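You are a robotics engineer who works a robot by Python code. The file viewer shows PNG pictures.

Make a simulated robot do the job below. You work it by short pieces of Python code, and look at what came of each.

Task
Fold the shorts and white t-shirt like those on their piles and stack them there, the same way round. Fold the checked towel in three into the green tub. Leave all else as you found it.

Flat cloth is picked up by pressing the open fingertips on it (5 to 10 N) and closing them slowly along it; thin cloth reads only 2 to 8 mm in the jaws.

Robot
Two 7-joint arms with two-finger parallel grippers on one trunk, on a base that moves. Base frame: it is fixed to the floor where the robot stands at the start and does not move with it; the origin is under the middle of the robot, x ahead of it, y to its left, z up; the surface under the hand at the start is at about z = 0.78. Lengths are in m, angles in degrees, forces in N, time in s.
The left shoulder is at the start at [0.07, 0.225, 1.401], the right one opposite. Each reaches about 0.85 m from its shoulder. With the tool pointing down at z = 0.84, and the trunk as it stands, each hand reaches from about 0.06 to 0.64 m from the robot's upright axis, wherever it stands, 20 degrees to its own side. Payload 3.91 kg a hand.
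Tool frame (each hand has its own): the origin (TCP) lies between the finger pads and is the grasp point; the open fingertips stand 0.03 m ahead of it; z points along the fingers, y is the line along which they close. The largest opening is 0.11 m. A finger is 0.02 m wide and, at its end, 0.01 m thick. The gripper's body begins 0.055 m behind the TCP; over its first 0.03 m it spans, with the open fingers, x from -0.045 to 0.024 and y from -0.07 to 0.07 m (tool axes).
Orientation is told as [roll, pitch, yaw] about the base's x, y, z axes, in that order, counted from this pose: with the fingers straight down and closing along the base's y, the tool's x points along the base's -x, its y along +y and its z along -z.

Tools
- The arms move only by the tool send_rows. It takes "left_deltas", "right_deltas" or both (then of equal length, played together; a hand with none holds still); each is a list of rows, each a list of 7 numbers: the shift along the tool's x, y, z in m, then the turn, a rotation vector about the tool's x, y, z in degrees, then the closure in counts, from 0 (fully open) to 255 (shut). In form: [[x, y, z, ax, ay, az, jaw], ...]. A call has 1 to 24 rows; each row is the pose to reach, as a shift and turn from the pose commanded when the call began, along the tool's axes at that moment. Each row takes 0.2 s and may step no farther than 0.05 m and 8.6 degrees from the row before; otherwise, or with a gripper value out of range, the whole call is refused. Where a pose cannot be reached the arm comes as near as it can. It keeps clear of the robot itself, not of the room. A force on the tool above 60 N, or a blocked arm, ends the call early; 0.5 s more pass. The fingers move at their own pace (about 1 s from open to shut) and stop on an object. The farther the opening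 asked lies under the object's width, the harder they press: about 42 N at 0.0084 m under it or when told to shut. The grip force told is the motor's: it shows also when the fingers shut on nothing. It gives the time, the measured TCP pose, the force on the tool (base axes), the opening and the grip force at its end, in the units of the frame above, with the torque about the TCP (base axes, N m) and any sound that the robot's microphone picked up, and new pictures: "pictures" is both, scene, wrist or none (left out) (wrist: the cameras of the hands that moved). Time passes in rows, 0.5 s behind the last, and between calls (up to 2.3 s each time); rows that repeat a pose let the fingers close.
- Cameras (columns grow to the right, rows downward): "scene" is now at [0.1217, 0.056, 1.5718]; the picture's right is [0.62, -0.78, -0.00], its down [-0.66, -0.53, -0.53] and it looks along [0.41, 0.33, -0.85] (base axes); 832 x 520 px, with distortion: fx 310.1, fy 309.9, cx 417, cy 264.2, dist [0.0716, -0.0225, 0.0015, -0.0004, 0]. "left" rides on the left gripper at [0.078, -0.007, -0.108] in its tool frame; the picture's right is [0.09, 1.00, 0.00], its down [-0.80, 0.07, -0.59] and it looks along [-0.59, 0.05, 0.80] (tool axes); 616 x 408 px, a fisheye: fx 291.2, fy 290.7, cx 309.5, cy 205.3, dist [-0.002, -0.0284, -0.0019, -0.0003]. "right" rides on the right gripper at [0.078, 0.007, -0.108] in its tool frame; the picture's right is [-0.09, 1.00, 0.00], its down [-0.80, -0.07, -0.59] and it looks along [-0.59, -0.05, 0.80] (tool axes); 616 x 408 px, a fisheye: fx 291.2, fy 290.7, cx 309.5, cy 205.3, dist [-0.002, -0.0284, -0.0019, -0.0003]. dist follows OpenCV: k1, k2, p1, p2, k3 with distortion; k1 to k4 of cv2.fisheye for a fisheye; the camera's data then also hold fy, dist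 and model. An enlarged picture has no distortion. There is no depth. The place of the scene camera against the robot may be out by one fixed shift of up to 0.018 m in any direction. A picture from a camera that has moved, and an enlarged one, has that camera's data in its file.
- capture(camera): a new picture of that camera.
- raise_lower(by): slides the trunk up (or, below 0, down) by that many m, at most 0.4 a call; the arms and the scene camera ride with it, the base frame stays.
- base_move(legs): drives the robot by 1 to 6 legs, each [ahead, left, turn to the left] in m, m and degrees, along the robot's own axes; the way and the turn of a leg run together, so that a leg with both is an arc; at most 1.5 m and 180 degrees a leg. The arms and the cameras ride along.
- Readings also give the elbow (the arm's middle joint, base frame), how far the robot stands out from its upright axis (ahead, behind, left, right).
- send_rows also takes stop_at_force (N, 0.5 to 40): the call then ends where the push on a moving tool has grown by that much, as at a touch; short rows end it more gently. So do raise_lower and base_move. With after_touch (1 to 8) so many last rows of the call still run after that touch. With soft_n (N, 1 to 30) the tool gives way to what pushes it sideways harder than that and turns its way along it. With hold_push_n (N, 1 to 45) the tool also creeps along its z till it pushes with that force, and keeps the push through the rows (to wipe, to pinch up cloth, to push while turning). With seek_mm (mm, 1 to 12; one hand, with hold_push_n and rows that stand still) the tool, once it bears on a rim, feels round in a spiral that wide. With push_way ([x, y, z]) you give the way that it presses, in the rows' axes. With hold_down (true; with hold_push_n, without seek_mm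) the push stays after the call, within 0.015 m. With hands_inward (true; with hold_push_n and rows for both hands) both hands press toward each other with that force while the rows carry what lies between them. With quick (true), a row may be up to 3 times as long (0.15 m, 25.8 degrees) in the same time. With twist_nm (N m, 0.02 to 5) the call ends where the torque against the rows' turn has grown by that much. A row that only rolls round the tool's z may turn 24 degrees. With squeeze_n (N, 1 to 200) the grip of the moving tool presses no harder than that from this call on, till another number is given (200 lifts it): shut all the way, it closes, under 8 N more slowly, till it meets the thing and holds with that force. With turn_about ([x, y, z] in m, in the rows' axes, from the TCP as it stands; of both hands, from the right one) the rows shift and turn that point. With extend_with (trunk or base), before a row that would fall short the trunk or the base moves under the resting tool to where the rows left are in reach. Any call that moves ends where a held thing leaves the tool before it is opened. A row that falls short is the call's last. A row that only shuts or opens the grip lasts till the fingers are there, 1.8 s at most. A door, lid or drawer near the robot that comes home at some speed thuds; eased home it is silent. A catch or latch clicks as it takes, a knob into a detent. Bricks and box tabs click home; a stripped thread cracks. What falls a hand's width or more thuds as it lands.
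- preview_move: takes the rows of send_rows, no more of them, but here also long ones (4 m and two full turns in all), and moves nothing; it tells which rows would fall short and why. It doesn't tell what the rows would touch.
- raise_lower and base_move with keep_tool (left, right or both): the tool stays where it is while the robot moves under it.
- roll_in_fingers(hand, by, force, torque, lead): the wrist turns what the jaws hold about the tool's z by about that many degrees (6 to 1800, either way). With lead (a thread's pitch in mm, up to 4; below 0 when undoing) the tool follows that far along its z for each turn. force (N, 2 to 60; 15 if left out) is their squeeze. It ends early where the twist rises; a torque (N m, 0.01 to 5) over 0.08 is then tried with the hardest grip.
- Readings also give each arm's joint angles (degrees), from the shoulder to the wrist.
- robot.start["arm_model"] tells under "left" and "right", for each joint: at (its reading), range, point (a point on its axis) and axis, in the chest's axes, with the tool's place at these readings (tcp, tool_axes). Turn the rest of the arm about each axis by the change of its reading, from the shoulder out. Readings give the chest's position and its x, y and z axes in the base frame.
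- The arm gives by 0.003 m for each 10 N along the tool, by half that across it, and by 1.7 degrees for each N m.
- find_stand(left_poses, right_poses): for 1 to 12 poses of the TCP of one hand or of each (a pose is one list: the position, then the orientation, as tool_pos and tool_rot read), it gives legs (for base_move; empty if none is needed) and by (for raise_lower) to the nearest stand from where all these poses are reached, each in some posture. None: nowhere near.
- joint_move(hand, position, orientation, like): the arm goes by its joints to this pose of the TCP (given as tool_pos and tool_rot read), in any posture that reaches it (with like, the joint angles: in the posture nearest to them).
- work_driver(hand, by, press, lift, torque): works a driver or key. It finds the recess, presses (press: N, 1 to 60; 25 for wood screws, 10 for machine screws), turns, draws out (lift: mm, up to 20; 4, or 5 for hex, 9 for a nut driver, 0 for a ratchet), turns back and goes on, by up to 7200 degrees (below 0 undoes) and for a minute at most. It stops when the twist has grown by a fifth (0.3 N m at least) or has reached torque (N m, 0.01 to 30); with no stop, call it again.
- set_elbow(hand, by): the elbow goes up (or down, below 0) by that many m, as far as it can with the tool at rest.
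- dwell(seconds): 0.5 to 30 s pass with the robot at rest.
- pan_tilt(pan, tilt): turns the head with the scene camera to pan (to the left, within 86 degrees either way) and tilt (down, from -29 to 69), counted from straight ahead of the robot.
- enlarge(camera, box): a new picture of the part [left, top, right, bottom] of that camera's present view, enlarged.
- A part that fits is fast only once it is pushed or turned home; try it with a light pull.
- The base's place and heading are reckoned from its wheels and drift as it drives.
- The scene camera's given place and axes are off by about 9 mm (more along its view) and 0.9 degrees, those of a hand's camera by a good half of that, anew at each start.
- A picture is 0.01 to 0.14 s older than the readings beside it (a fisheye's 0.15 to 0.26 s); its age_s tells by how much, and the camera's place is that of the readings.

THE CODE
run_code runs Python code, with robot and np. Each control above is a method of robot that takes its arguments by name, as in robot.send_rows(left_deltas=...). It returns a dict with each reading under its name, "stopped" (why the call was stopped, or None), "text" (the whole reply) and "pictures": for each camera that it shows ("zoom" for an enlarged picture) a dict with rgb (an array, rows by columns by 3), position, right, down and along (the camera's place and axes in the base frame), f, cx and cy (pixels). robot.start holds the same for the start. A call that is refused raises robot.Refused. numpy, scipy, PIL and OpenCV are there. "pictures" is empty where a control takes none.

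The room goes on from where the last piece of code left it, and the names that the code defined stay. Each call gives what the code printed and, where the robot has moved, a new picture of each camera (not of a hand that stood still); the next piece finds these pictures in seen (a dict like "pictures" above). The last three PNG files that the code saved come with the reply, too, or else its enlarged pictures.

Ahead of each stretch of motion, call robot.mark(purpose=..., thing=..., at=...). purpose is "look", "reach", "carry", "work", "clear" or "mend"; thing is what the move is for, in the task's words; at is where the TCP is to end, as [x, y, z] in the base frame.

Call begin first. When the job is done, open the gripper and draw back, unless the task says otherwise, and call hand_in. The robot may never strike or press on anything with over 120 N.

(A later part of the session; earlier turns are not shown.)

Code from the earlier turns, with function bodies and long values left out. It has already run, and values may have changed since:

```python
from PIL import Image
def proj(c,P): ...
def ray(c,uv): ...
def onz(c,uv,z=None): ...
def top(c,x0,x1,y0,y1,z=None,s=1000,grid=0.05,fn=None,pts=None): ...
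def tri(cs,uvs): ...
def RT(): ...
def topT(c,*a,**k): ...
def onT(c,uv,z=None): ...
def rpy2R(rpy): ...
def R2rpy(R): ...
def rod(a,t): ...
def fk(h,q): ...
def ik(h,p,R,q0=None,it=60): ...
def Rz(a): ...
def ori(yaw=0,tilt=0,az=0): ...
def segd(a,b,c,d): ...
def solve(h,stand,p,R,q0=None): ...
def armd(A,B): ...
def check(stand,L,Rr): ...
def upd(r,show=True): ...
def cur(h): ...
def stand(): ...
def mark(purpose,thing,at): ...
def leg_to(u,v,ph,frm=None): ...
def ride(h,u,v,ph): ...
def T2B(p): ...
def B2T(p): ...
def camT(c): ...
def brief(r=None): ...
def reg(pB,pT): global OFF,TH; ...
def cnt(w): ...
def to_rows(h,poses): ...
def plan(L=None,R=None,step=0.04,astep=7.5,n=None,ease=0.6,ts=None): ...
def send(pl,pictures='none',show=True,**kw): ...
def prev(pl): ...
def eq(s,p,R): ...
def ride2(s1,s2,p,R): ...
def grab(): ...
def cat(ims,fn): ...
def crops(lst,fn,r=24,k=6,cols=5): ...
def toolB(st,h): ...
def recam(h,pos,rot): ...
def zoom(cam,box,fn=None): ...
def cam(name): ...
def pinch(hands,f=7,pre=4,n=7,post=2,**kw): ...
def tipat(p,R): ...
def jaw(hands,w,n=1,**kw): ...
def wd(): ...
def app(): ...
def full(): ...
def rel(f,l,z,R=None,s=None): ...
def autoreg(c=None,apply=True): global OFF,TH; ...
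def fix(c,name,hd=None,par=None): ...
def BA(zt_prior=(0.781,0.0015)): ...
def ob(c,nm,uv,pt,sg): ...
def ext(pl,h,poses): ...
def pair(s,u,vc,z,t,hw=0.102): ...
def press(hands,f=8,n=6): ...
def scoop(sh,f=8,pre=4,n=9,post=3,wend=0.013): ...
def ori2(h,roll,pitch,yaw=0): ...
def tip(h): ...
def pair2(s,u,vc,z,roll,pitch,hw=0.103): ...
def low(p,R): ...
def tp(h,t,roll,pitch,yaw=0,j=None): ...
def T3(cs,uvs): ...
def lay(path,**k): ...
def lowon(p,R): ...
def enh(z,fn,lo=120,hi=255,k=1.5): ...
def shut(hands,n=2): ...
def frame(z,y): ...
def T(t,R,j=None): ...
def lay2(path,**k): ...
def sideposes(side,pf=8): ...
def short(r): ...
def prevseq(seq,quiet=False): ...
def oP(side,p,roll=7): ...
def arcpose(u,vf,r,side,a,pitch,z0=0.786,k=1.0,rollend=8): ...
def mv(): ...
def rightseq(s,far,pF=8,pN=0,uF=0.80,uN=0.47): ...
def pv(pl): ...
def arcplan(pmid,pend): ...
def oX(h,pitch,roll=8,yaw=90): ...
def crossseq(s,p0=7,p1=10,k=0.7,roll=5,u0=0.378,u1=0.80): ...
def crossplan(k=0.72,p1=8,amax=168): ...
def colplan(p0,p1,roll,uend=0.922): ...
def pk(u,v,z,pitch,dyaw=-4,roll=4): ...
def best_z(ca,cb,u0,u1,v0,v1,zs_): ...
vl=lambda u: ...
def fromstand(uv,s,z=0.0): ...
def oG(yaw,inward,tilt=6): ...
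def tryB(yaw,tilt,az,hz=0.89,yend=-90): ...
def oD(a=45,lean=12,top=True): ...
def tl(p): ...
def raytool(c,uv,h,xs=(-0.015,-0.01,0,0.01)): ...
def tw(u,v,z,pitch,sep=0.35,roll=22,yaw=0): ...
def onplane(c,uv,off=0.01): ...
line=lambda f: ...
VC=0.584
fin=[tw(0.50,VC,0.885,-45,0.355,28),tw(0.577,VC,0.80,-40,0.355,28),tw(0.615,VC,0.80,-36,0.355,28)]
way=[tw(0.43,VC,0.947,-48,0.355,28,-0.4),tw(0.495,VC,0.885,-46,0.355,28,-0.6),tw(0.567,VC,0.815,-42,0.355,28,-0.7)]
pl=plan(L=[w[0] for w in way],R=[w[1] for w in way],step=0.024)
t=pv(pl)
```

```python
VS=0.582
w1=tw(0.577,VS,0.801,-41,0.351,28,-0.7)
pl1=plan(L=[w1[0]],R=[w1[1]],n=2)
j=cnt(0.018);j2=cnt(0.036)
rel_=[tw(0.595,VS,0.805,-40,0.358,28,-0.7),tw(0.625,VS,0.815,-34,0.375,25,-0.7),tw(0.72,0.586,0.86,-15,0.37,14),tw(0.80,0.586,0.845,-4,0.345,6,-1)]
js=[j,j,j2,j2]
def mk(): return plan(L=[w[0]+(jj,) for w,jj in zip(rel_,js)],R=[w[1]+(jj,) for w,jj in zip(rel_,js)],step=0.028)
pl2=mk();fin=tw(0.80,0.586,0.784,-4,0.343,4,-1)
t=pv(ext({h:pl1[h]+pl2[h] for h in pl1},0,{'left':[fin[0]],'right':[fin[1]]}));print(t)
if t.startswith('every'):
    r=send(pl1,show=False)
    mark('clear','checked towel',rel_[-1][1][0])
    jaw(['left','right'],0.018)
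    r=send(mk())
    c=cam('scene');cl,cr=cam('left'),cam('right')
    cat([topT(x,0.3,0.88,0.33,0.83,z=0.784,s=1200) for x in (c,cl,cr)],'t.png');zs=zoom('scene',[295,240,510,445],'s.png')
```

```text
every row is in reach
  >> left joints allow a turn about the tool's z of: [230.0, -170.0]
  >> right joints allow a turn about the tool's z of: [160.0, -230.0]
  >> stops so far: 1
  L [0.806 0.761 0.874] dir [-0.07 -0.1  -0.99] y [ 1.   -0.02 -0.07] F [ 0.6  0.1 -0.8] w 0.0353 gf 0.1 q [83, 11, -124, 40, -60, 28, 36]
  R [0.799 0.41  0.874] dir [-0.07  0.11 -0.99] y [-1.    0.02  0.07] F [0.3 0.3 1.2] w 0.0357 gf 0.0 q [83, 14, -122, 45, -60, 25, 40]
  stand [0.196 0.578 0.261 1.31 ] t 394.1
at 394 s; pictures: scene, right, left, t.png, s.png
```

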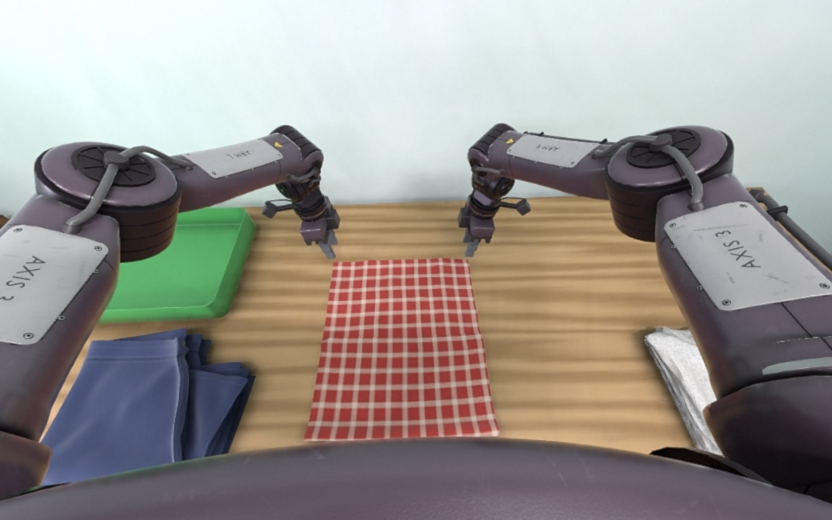

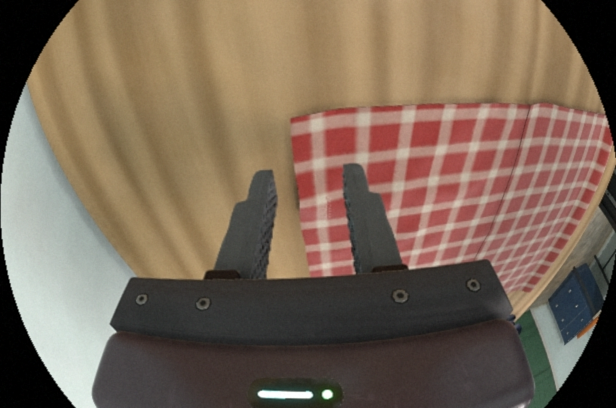

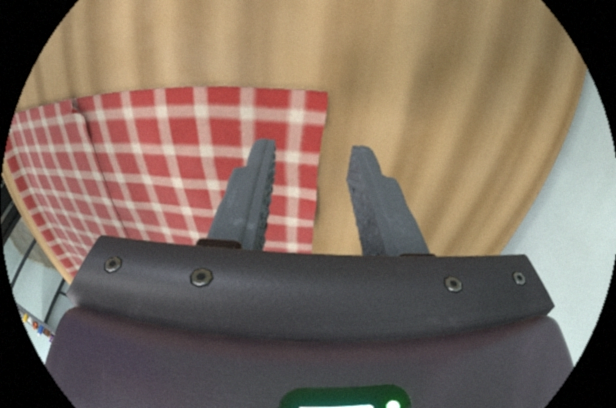

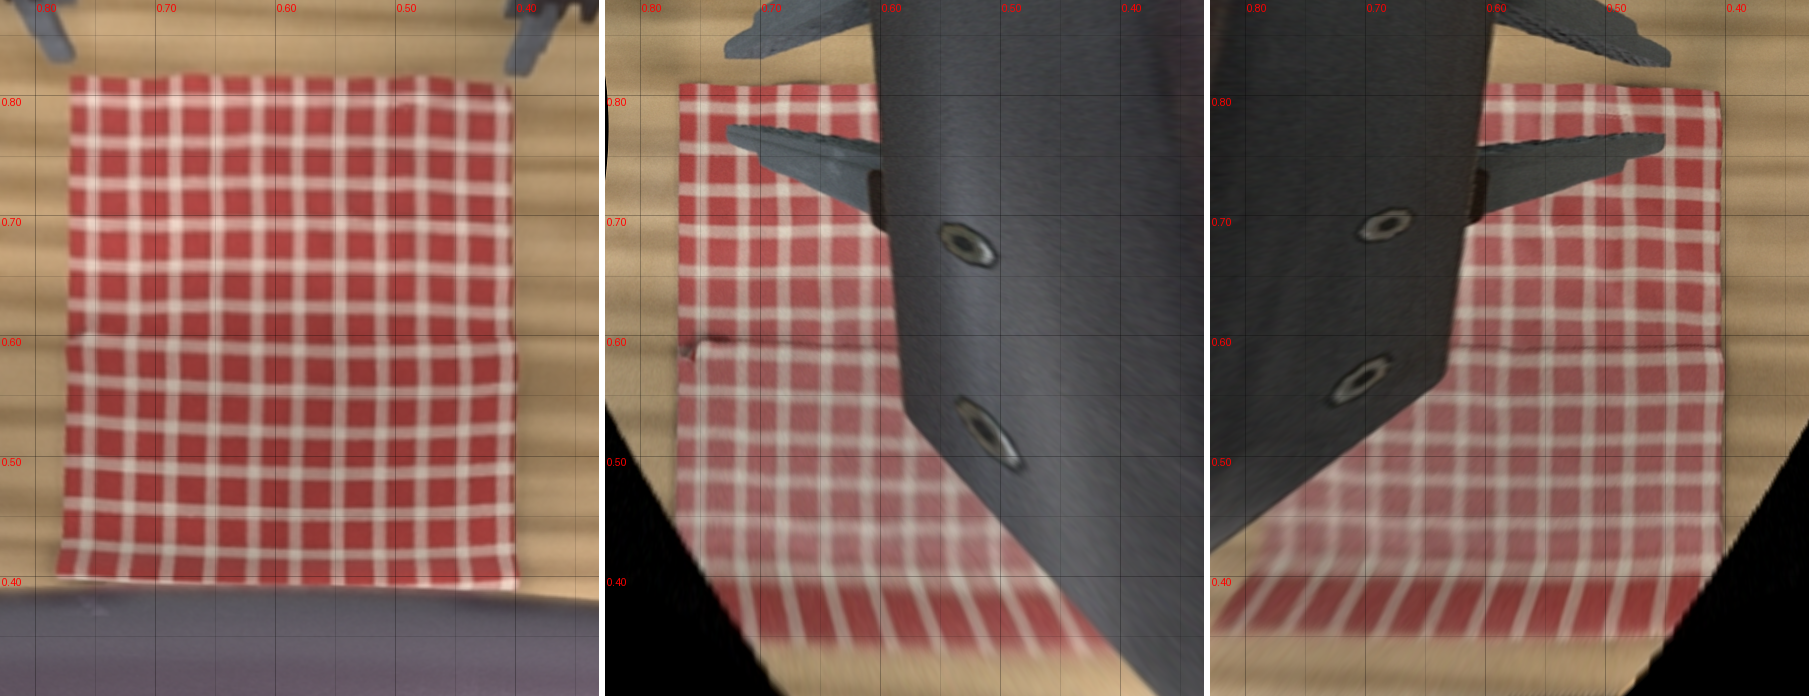

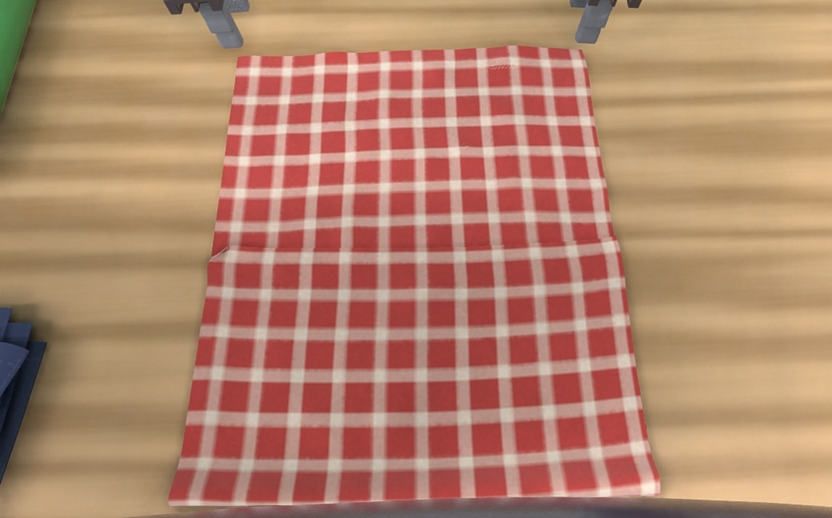

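```python
RL,RR=oX('left',-5,3),oX('right',-5,3);j=cnt(0.034)
pl=plan(L=[T([0.798,0.754,0.790],RL,j)],R=[T([0.792,0.417,0.790],RR,j)],step=0.02)
t=pv(ext(pl,0,{'left':[T([0.798,0.754,0.78],RL)[:2]],'right':[T([0.792,0.417,0.78],RR)[:2]]}));print(t)
if t.startswith('every'):
    mark('reach','checked towel',pl['right'][-1][0])
    r=send(pl,show=False)
    if not r['stopped']:
        r=scoop({'left':[-0.010,0,0],'right':[-0.010,0,0]},f=7,pre=8,n=6)
        print(tip('left').round(3),tip('right').round(3))
        zl=zoom('left',[150,30,470,242]);zr=zoom('right',[150,50,470,262]);cat([Image.fromarray(zl['rgb']),Image.fromarray(zr['rgb'])],'w.png')
        for pe,ro in [(30,10),(40,15),(40,25),(48,25)]:
            s=stand();seq=[(s,)+tw(u,0.586,z,p,0.338,ro_) for u,z,p,ro_ in [(0.745,0.85,8,5),(0.68,0.915,22,8),(0.60,0.955,pe,ro),(0.52,0.885,pe,ro),(0.45,0.82,pe,ro),(0.432,0.803,pe,ro),(0.40,0.81,pe-5,ro)]]
            print(pe,ro,prevseq(seq,True)['text'][:330])
```

```text
every row is in reach
  >> left joints allow a turn about the tool's z of: [220.0, -150.0]
  >> right joints allow a turn about the tool's z of: [160.0, -230.0]
  >> stops so far: 1
  L [0.789 0.755 0.813] dir [-0.08 -0.05 -0.99] y [ 1.    0.   -0.09] F [2.6 0.1 7.5] w 0.0029 gf 42.1 q [75, 4, -129, 30, -56, 29, 38]
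  R [0.784 0.417 0.812] dir [-0.09  0.05 -0.99] y [-1.   -0.    0.09] F [ 1.3 -0.8  7.1] w 0.0 gf 31.9 q [75, 6, -126, 33, -57, 26, 38]
  stand [0.196 0.578 0.261 1.31 ] t 399.8
[0.786 0.754 0.783] [0.781 0.418 0.782]
30 10 every row is in reach
40 15 every row is in reach
40 25 every row is in reach
48 25 every row is in reach
at 400 s; pictures: scene, right, left, w.png
```

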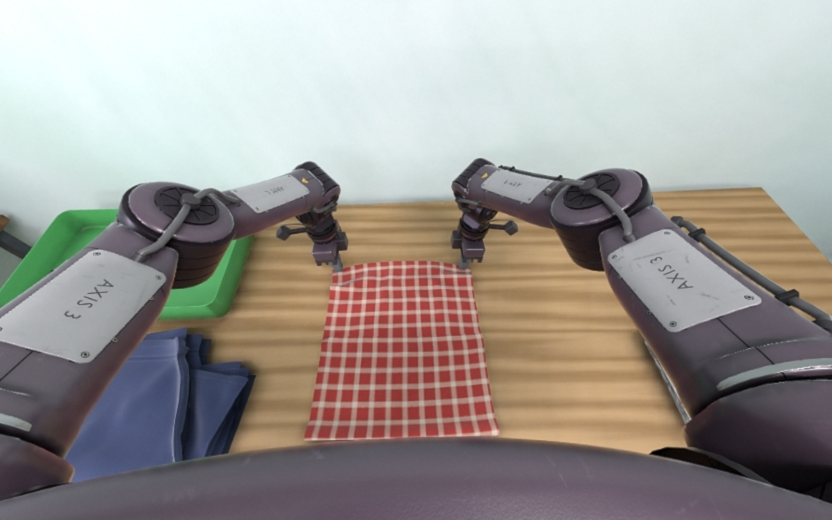

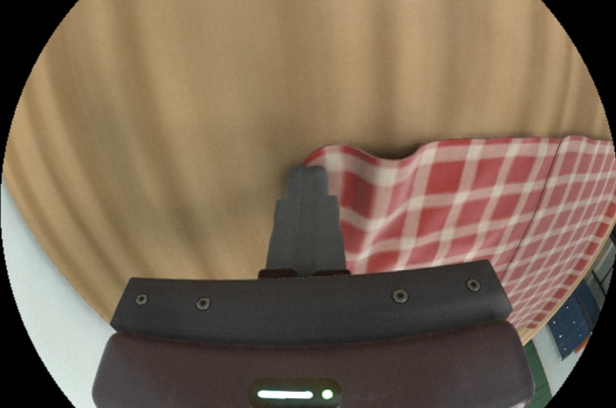

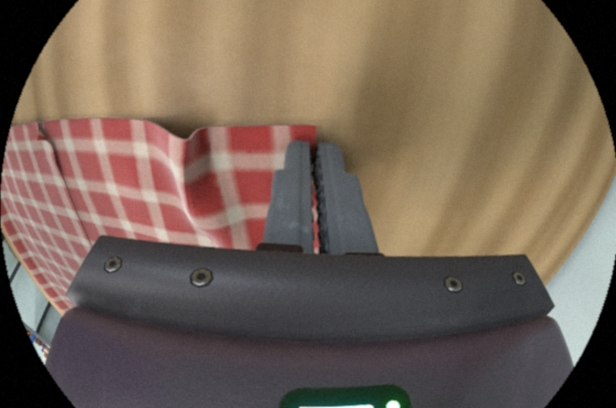

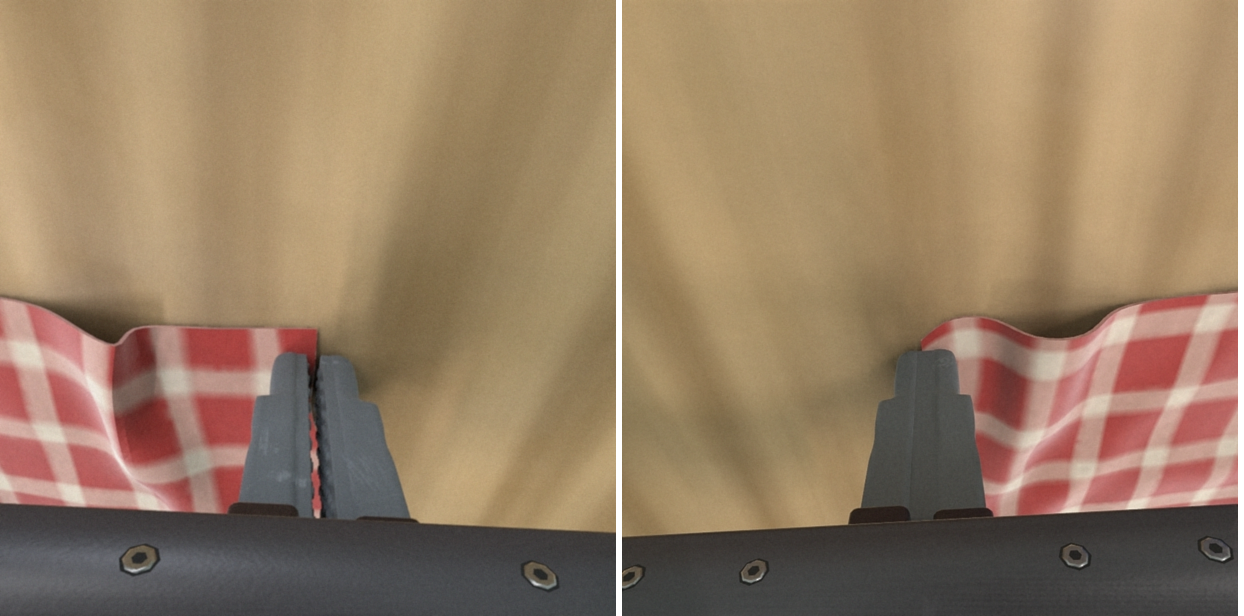

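```python
RL,RR=oX('left',0,2),oX('right',0,2);j=cnt(0.03)
a,b=tip('left'),tip('right')
mark('mend','checked towel',tipat([0.77,0.418,0.783],RR))
rows=lambda p,R0_,R1_:[T(p+[0,0,0.008],R0_,255),T(p+[-0.002,0,0.016],R1_,j),T(p+[-0.004,0,0.02],R1_,j),T(p+[-0.004,0,0.02],R1_,j)]
r=send({'left':rows(a,cur('left')[1],RL),'right':rows(b,cur('right')[1],RR)})
cl,cr=cam('left'),cam('right')
cat([topT(cl,0.68,0.84,0.66,0.82,z=0.783,s=3800),topT(cr,0.68,0.84,0.35,0.51,z=0.783,s=3800)],'t.png')
```

```text
>> left joints allow a turn about the tool's z of: [230.0, -310.0]
  >> right joints allow a turn about the tool's z of: [310.0, -230.0]
  >> stops so far: 1
  L [0.782 0.754 0.828] dir [-0.   -0.03 -1.  ] y [ 1.   -0.01 -0.  ] F [ 1.2  0.7 -0.7] w 0.0298 gf 0.0 q [79, 14, -122, 49, -55, 14, 42]
  R [0.777 0.417 0.829] dir [-0.    0.03 -1.  ] y [-1. -0.  0.] F [-0.9 -0.7  1.1] w 0.03 gf 0.0 q [79, 16, -120, 52, -55, 12, 43]
  stand [0.196 0.578 0.261 1.31 ] t 401.6
at 402 s; pictures: scene, right, left, t.png
```

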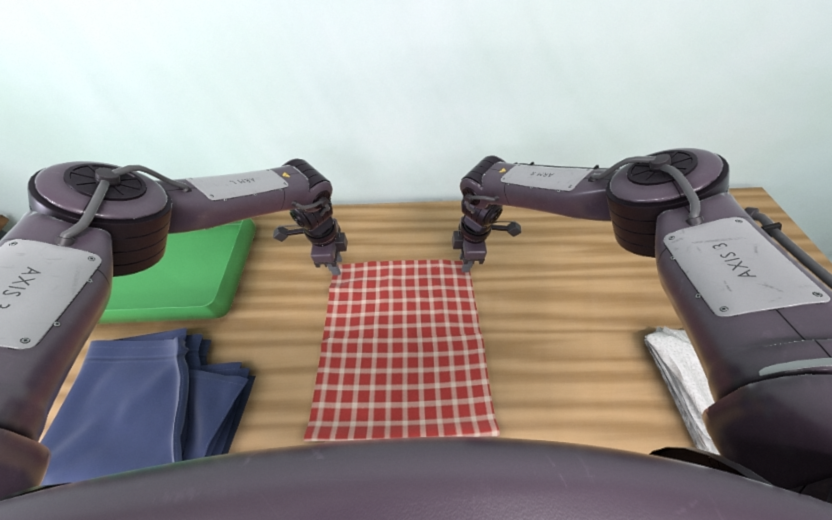

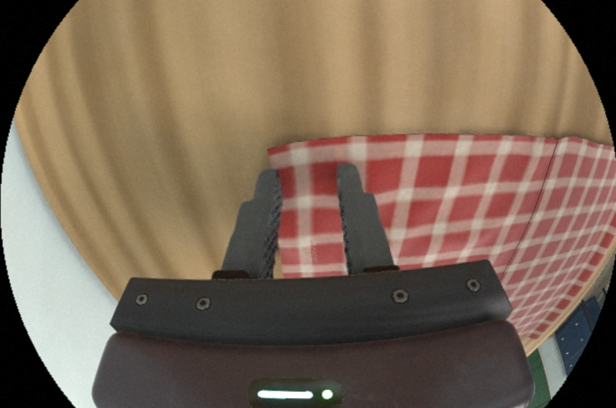

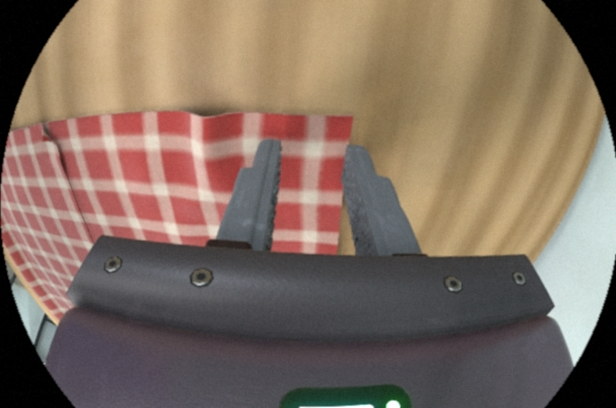

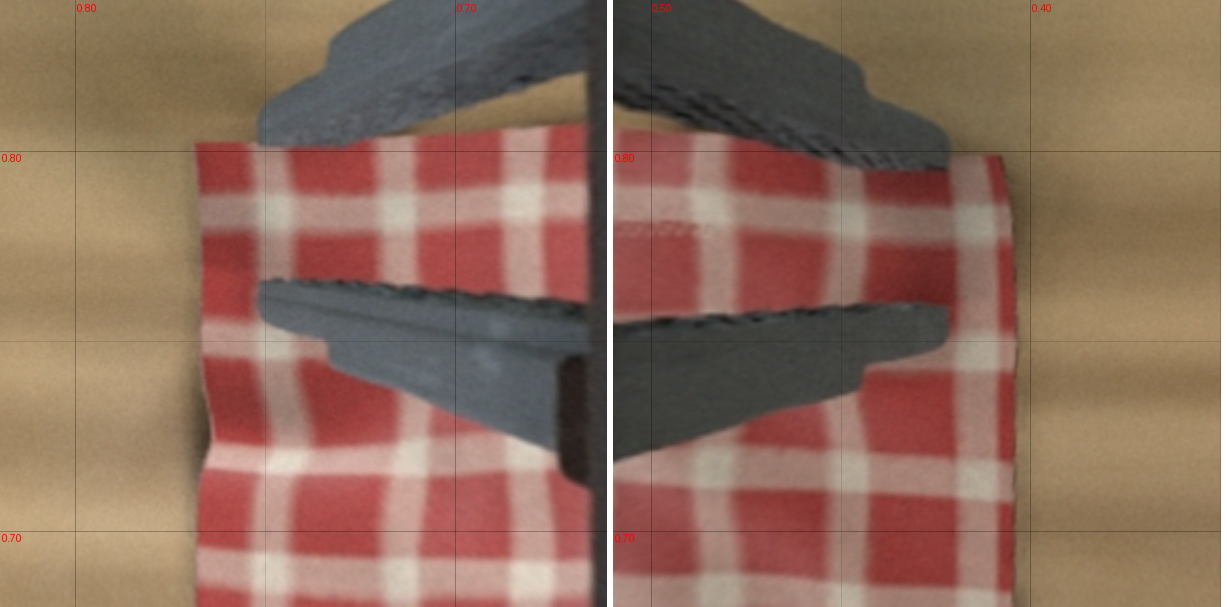

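```python
RL,RR=oX('left',0,0),oX('right',0,0)
pl=plan(L=[T([0.782,0.755,0.788],RL)],R=[T([0.779,0.417,0.788],RR)],n=2)
r=send(pl,show=False)
r=scoop({'left':[-0.008,0,0],'right':[-0.008,0,0]},f=8,pre=7,n=7,wend=0.012)
print(tip('left').round(3),tip('right').round(3))
zl=zoom('left',[200,50,420,230]);zr=zoom('right',[200,70,420,250]);cat([Image.fromarray(zl['rgb']),Image.fromarray(zr['rgb'])],'w.png')
```

```text
>> left joints allow a turn about the tool's z of: [230.0, -300.0]
  >> right joints allow a turn about the tool's z of: [300.0, -230.0]
  >> stops so far: 1
  L [0.775 0.755 0.812] dir [ 0.01 -0.   -1.  ] y [1.   0.   0.01] F [3.7 1.3 7.6] w 0.0084 gf 24.7 q [77, 13, -122, 48, -54, 12, 43]
  R [0.772 0.418 0.812] dir [ 0.  0. -1.] y [-1. -0. -0.] F [1.2 0.4 8.2] w 0.0006 gf 1.7 q [77, 14, -120, 50, -55, 10, 43]
  stand [0.196 0.578 0.261 1.31 ] t 410.8
[0.775 0.755 0.782] [0.772 0.418 0.782]
at 411 s; pictures: scene, right, left, w.png
```

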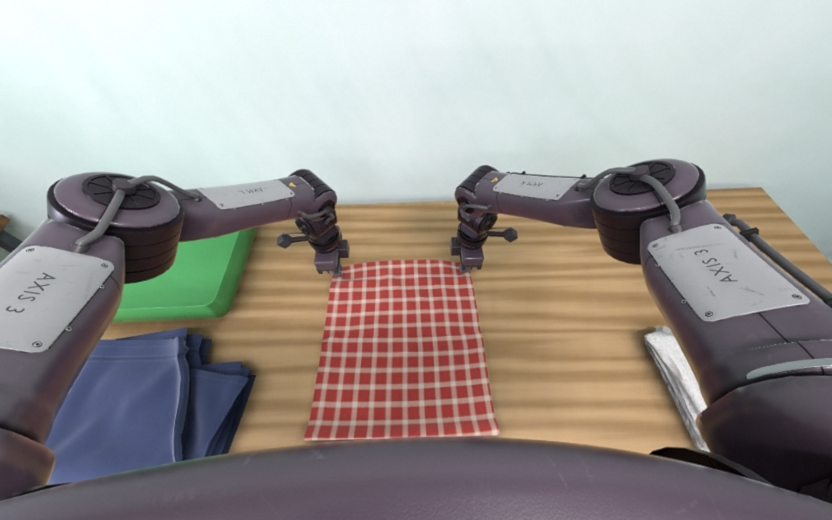

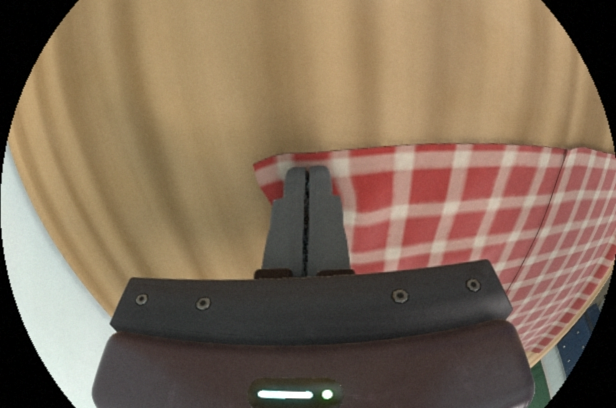

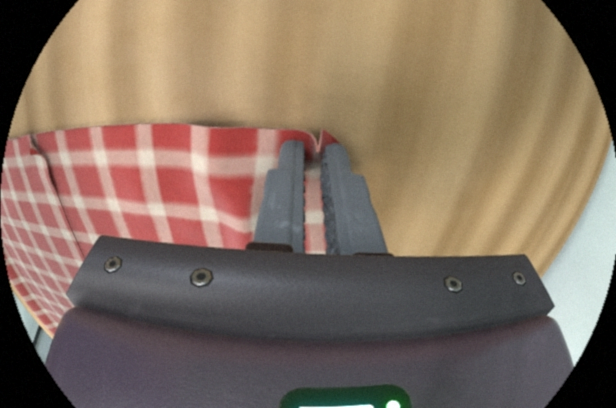

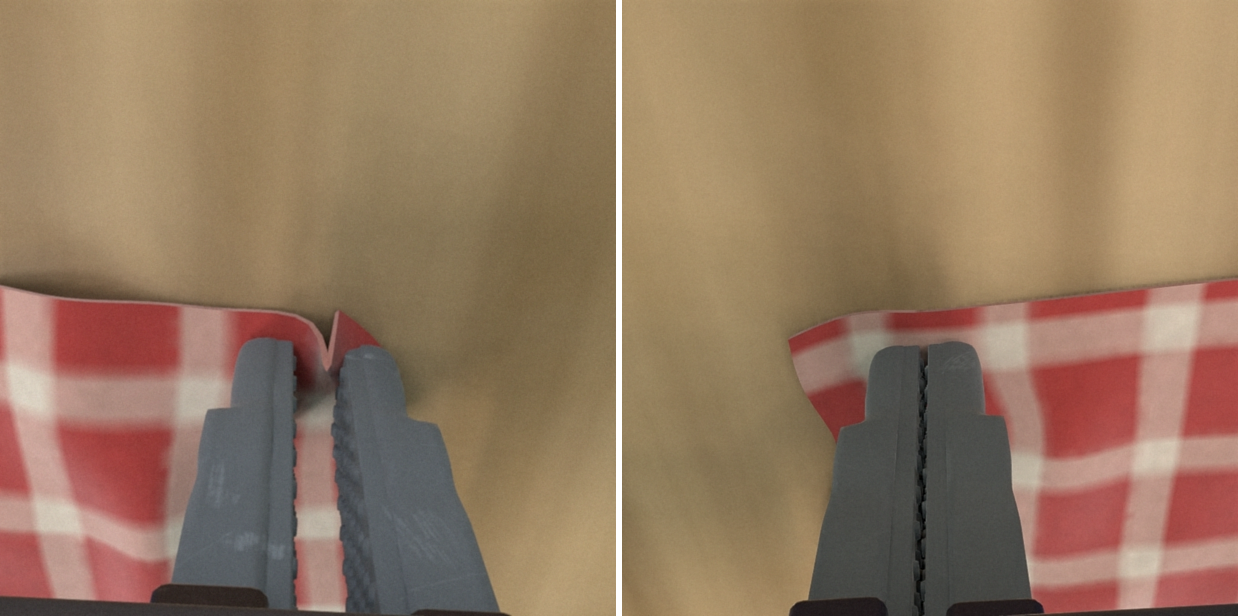

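```python
a,b=tip('left'),tip('right');j=cnt(0.046)
RR=oX('right',-2,0)
r=send({'left':[T(a+[0,0,0.004],RL,255)]*4,'right':[T(b+[0,0,0.008],RR,255),T(b+[0.003,0,0.016],RR,j),T(b+[0.005,0,0.02],RR,j),T(b+[0.005,0,0.02],RR,j)]})
cl,cr=cam('left'),cam('right')
topT(cr,0.68,0.84,0.35,0.51,z=0.783,s=3800,fn='t.png')
zl=zoom('left',[200,50,420,230]);zr=zoom('right',[200,70,420,250]);cat([Image.fromarray(zl['rgb']),Image.fromarray(zr['rgb'])],'w.png')
```

```text
>> left joints allow a turn about the tool's z of: [230.0, -310.0]
  >> right joints allow a turn about the tool's z of: [310.0, -230.0]
  >> stops so far: 1
  L [0.775 0.755 0.812] dir [-0.01 -0.   -1.  ] y [ 1.    0.   -0.01] F [2.7 1.  1.7] w 0.0086 gf 24.4 q [77, 13, -122, 48, -55, 13, 42]
  R [0.777 0.418 0.829] dir [-0.04  0.01 -1.  ] y [-1.    0.    0.04] F [-0.8 -1.2  0.2] w 0.0464 gf 0.0 q [78, 13, -120, 47, -59, 14, 41]
  stand [0.196 0.578 0.261 1.31 ] t 412.1
at 412 s; pictures: scene, right, t.png, w.png
```

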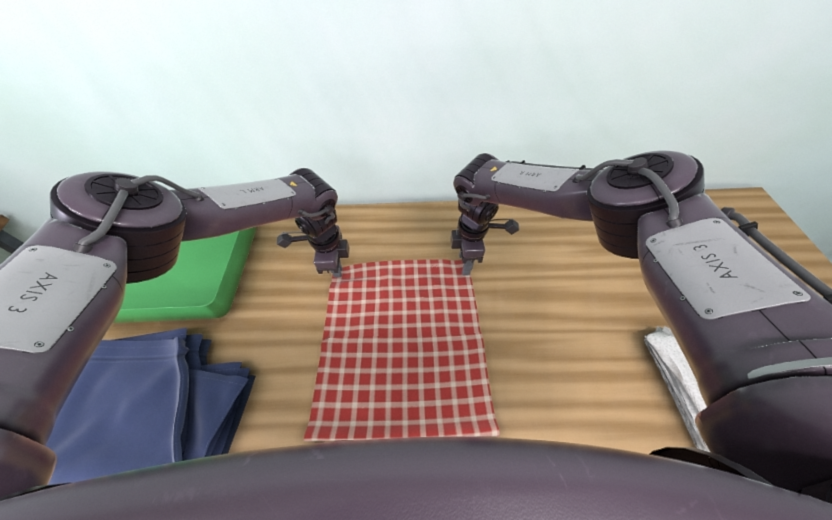

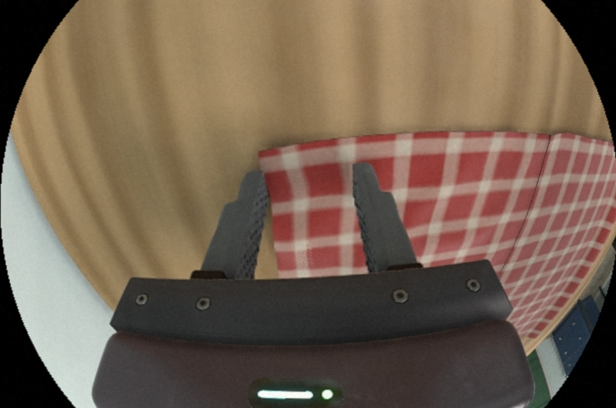

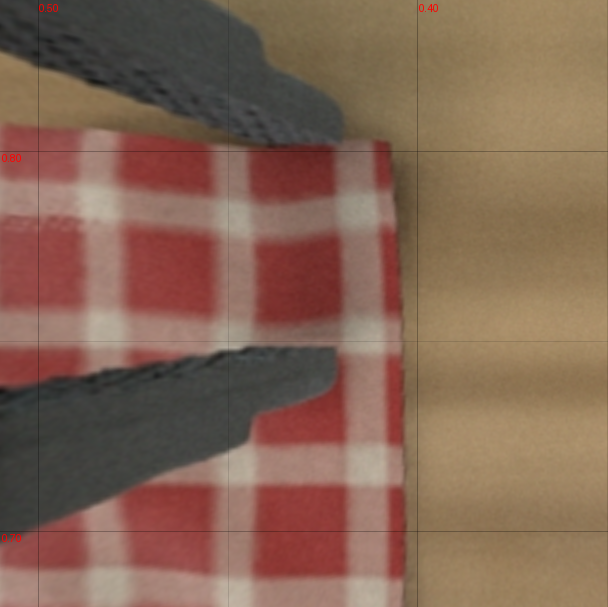

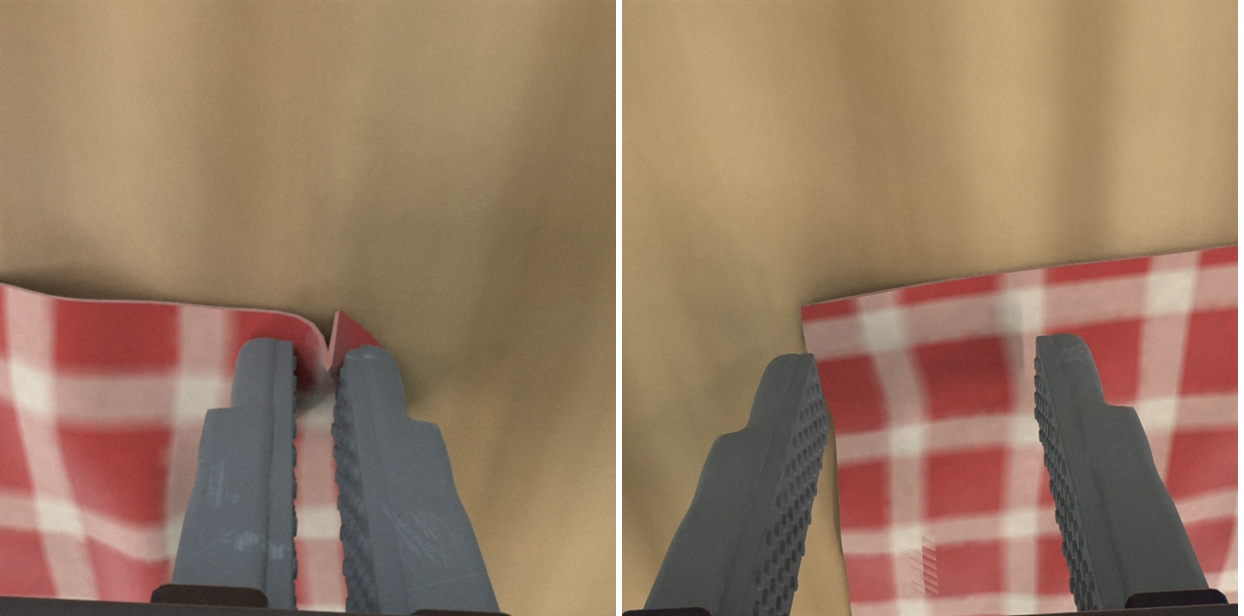

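```python
RR=oX('right',-0.7,0)
pl=plan(R=[T([0.774,0.418,0.787],RR)],n=2)
r=send(pl,show=False)
r=scoop({'right':[-0.012,0,0]},f=8,pre=6,n=13,post=3,wend=0.012)
print(tip('left').round(3),tip('right').round(3))
zr=zoom('right',[200,70,420,250],'r.png')
```

```text
>> right joints allow a turn about the tool's z of: [300.0, -230.0]
  >> stops so far: 1
  L [0.774 0.755 0.812] dir [-0.01 -0.   -1.  ] y [ 1.    0.   -0.01] F [2.  0.3 2.1] w 0.0084 gf 24.4 q [77, 13, -122, 47, -55, 13, 42]
  R [0.763 0.418 0.812] dir [-0.01 -0.   -1.  ] y [-1.   -0.    0.01] F [0.8 0.1 7.8] w 0.0025 gf 42.2 q [77, 16, -119, 52, -56, 8, 43]
  stand [0.196 0.578 0.261 1.31 ] t 425.1
[0.774 0.755 0.782] [0.763 0.418 0.782]
at 425 s; pictures: scene, right, r.png
```

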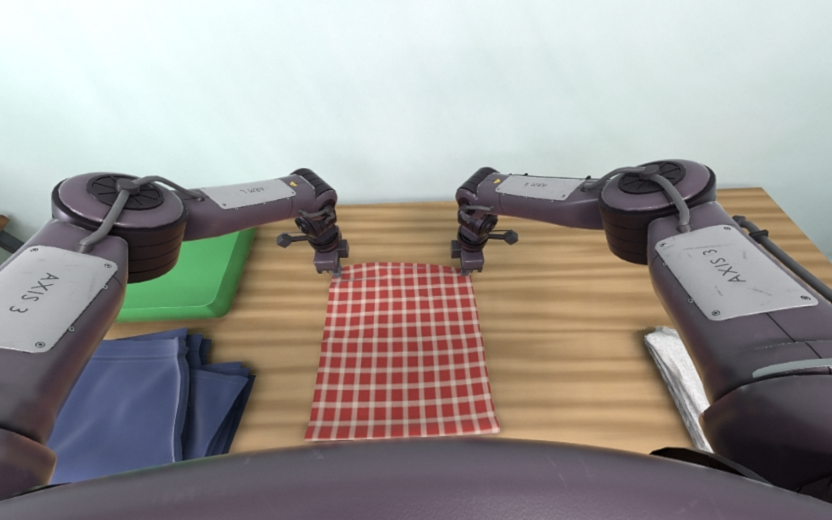

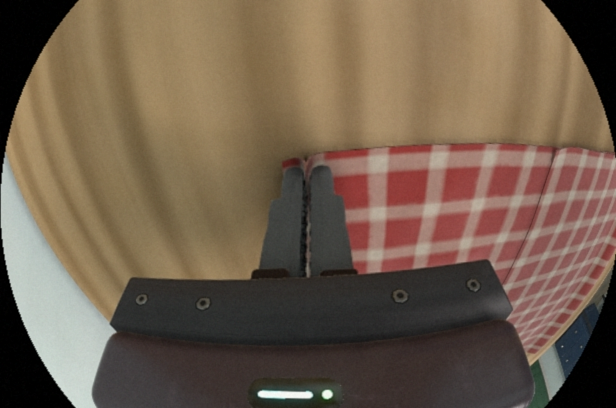

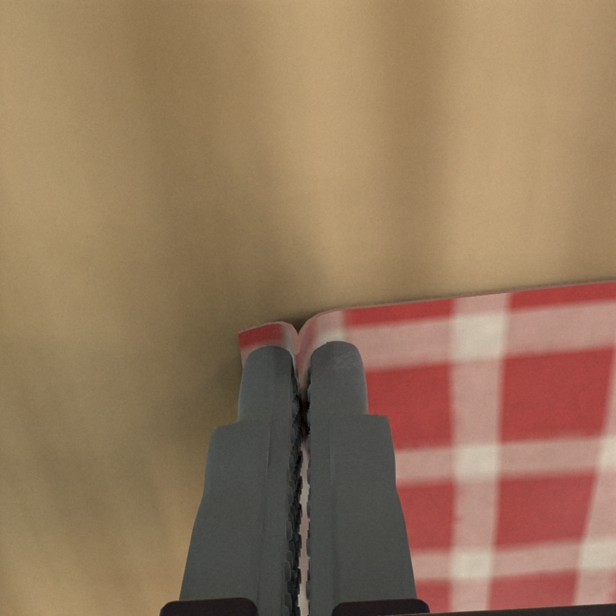

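```python
def two(uL,hL,uR,hR,p,ro,vL=0.7555,vR=0.4175): return T([uL,vL,0.783+hL],oX('left',p,ro))[:2],T([uR,vR,0.783+hR],oX('right',p,ro))[:2]
way=[two(0.762,0.025,0.752,0.024,3,2),two(0.715,0.085,0.708,0.08,15,5),two(0.66,0.135,0.658,0.126,27,8)]
pl=plan(L=[w[0] for w in way],R=[w[1] for w in way],step=0.025)
t=pv(pl);print(t)
if t.startswith('every'):
    mark('work','checked towel',two(0.446,0.018,0.459,0.018,42,12)[1][0])
    r=send(pl)
    zs=zoom('scene',[290,230,520,445],'s.png')
```

```text
every row is in reach
  >> left joints allow a turn about the tool's z of: [230.0, -130.0]
  >> right joints allow a turn about the tool's z of: [130.0, -230.0]
  >> stops so far: 1
  L [0.647 0.759 0.944] dir [ 0.45 -0.14 -0.88] y [0.89 0.   0.46] F [ 2.   0.7 -1.2] w 0.0084 gf 23.8 q [91, 57, -120, 122, -40, -32, 49]
  R [0.645 0.414 0.933] dir [ 0.44  0.14 -0.89] y [-0.9   0.01 -0.45] F [-0.1 -0.3 -0.1] w 0.0025 gf 42.4 q [88, 56, -118, 121, -40, -34, 50]
  stand [0.196 0.578 0.261 1.31 ] t 427.3
at 427 s; pictures: scene, right, left, s.png
```

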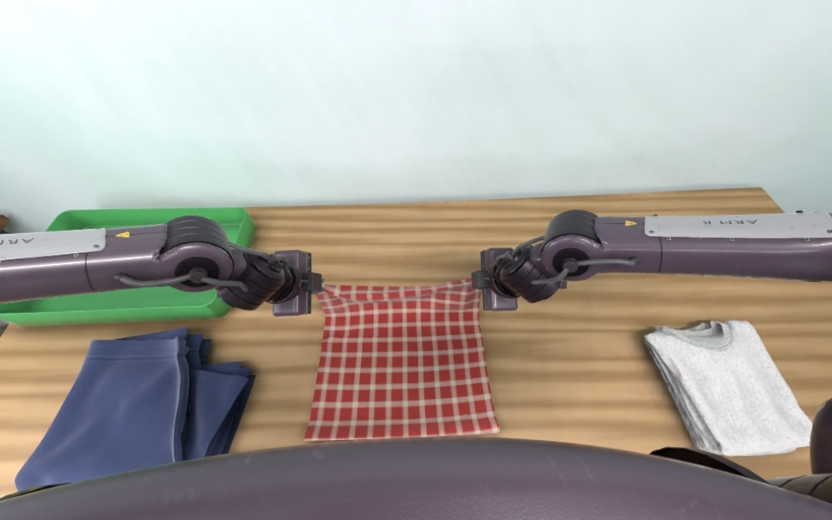

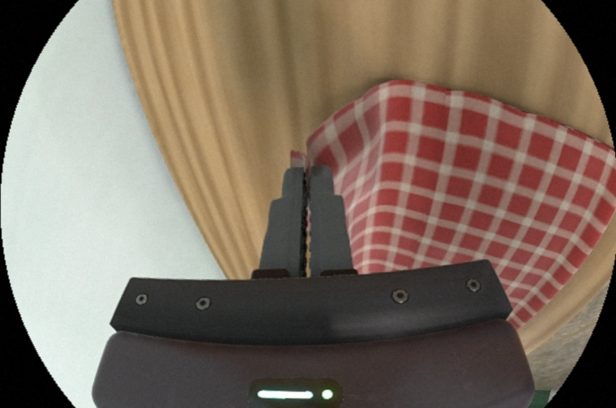

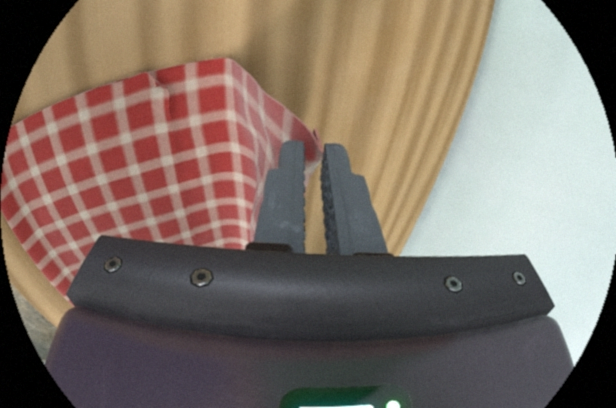

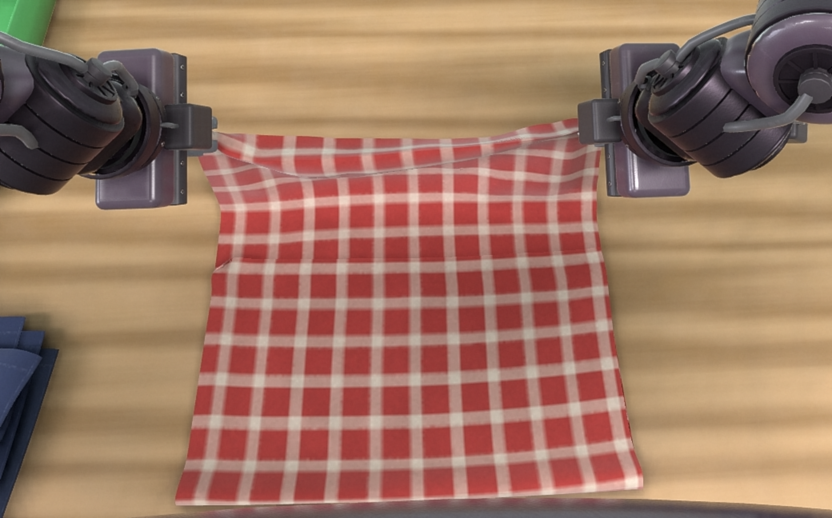

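```python
way=[two(0.595,0.163,0.60,0.152,38,10),two(0.53,0.10,0.54,0.098,43,12),two(0.468,0.036,0.48,0.036,43,12)]
pl=plan(L=[w[0] for w in way],R=[w[1] for w in way],step=0.024)
fin=[two(0.446,0.018,0.459,0.018,43,12),two(0.40,0.02,0.41,0.02,35,10)]
t=pv(ext(pl,0,{'left':[f[0] for f in fin],'right':[f[1] for f in fin]}));print(t)
if t.startswith('every'):
    r=send(pl)
    c=cam('scene');cl,cr=cam('left'),cam('right')
    cat([topT(x,0.33,0.70,0.35,0.82,z=0.79,s=1300) for x in (c,cl,cr)],'t.png');zs=zoom('scene',[290,300,520,455],'s.png')
```

```text
every row is in reach
  >> left joints allow a turn about the tool's z of: [140.0, -210.0]
  >> right joints allow a turn about the tool's z of: [210.0, -140.0]
  >> stops so far: 1
  L [0.447 0.762 0.841] dir [ 0.67 -0.21 -0.72] y [ 0.73 -0.    0.68] F [ 2.8  0.5 -0.8] w 0.0017 gf 41.6 q [28, 63, -122, 123, 60, -34, -37]
  R [0.46  0.411 0.84 ] dir [ 0.67  0.21 -0.71] y [-0.73 -0.   -0.68] F [0.5 0.1 0.2] w 0.0025 gf 41.9 q [31, 61, -125, 123, 60, -37, -35]
  stand [0.196 0.578 0.261 1.31 ] t 431.0
at 431 s; pictures: scene, right, left, t.png, s.png
```

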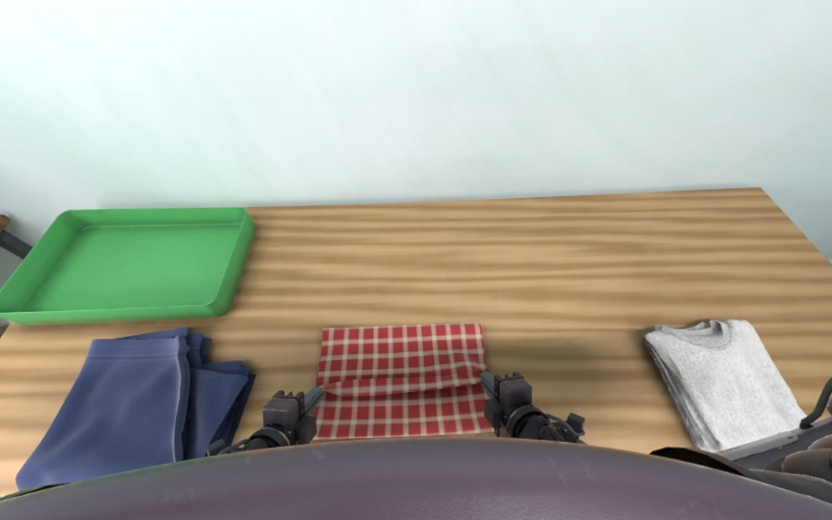

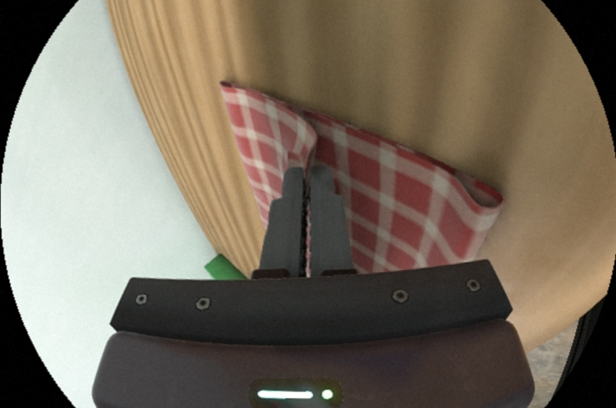

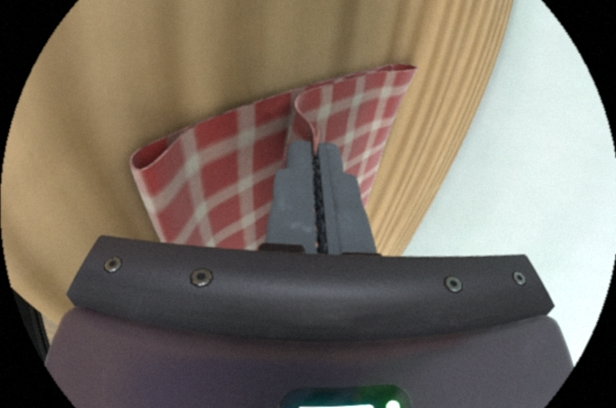

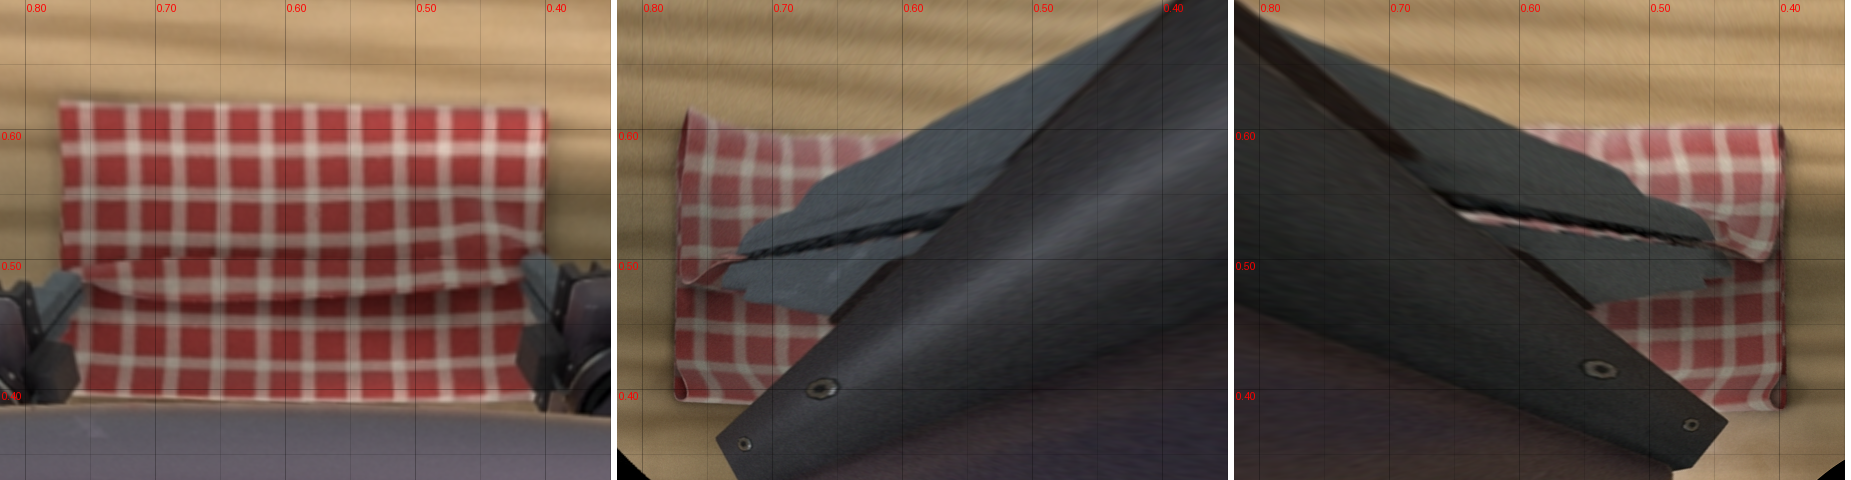

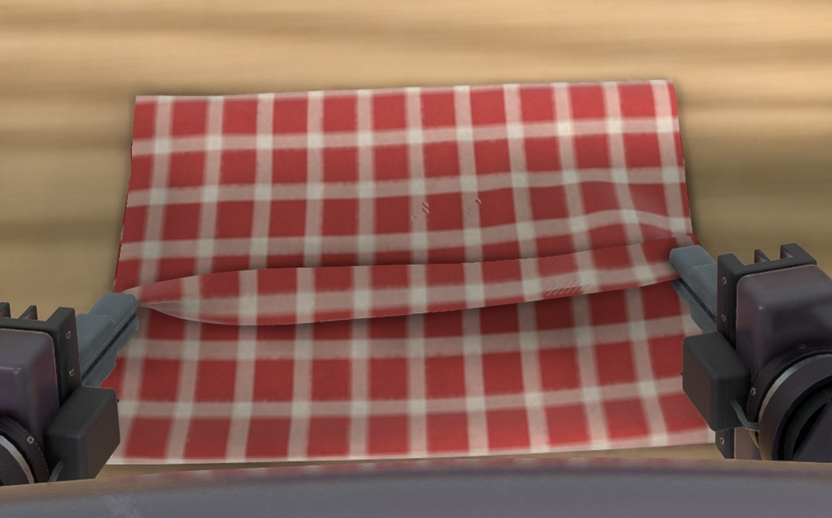

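```python
way=[two(0.44,0.034,0.462,0.034,43,12),two(0.423,0.021,0.446,0.02,43,12)]
pl=plan(L=[w[0] for w in way],R=[w[1] for w in way],step=0.012)
t=pv(pl);print(t)
if t.startswith('every'):
    r=send(pl)
    c=cam('scene');cl,cr=cam('left'),cam('right')
    cat([topT(x,0.33,0.70,0.35,0.82,z=0.79,s=1300) for x in (c,cl,cr)],'t.png');zs=zoom('scene',[290,300,520,455],'s.png')
    zl=zoom('left',[160,50,440,250]);zr=zoom('right',[180,60,460,260]);cat([Image.fromarray(zl['rgb']),Image.fromarray(zr['rgb'])],'w.png')
```

```text
every row is in reach
  >> left joints allow a turn about the tool's z of: [130.0, -220.0]
  >> right joints allow a turn about the tool's z of: [220.0, -140.0]
  >> stops so far: 1
  L [0.404 0.762 0.826] dir [ 0.67 -0.21 -0.72] y [ 0.73 -0.    0.68] F [ 3.1  1.5 -1.4] w 0.0017 gf 41.9 q [18, 60, -121, 120, 67, -29, -42]
  R [0.426 0.411 0.824] dir [ 0.67  0.21 -0.71] y [-0.73 -0.   -0.68] F [0.6 0.1 0.9] w 0.0025 gf 42.1 q [23, 58, -122, 119, 66, -33, -39]
  stand [0.196 0.578 0.261 1.31 ] t 432.6
at 433 s; pictures: scene, right, left, t.png, s.png, w.png
```

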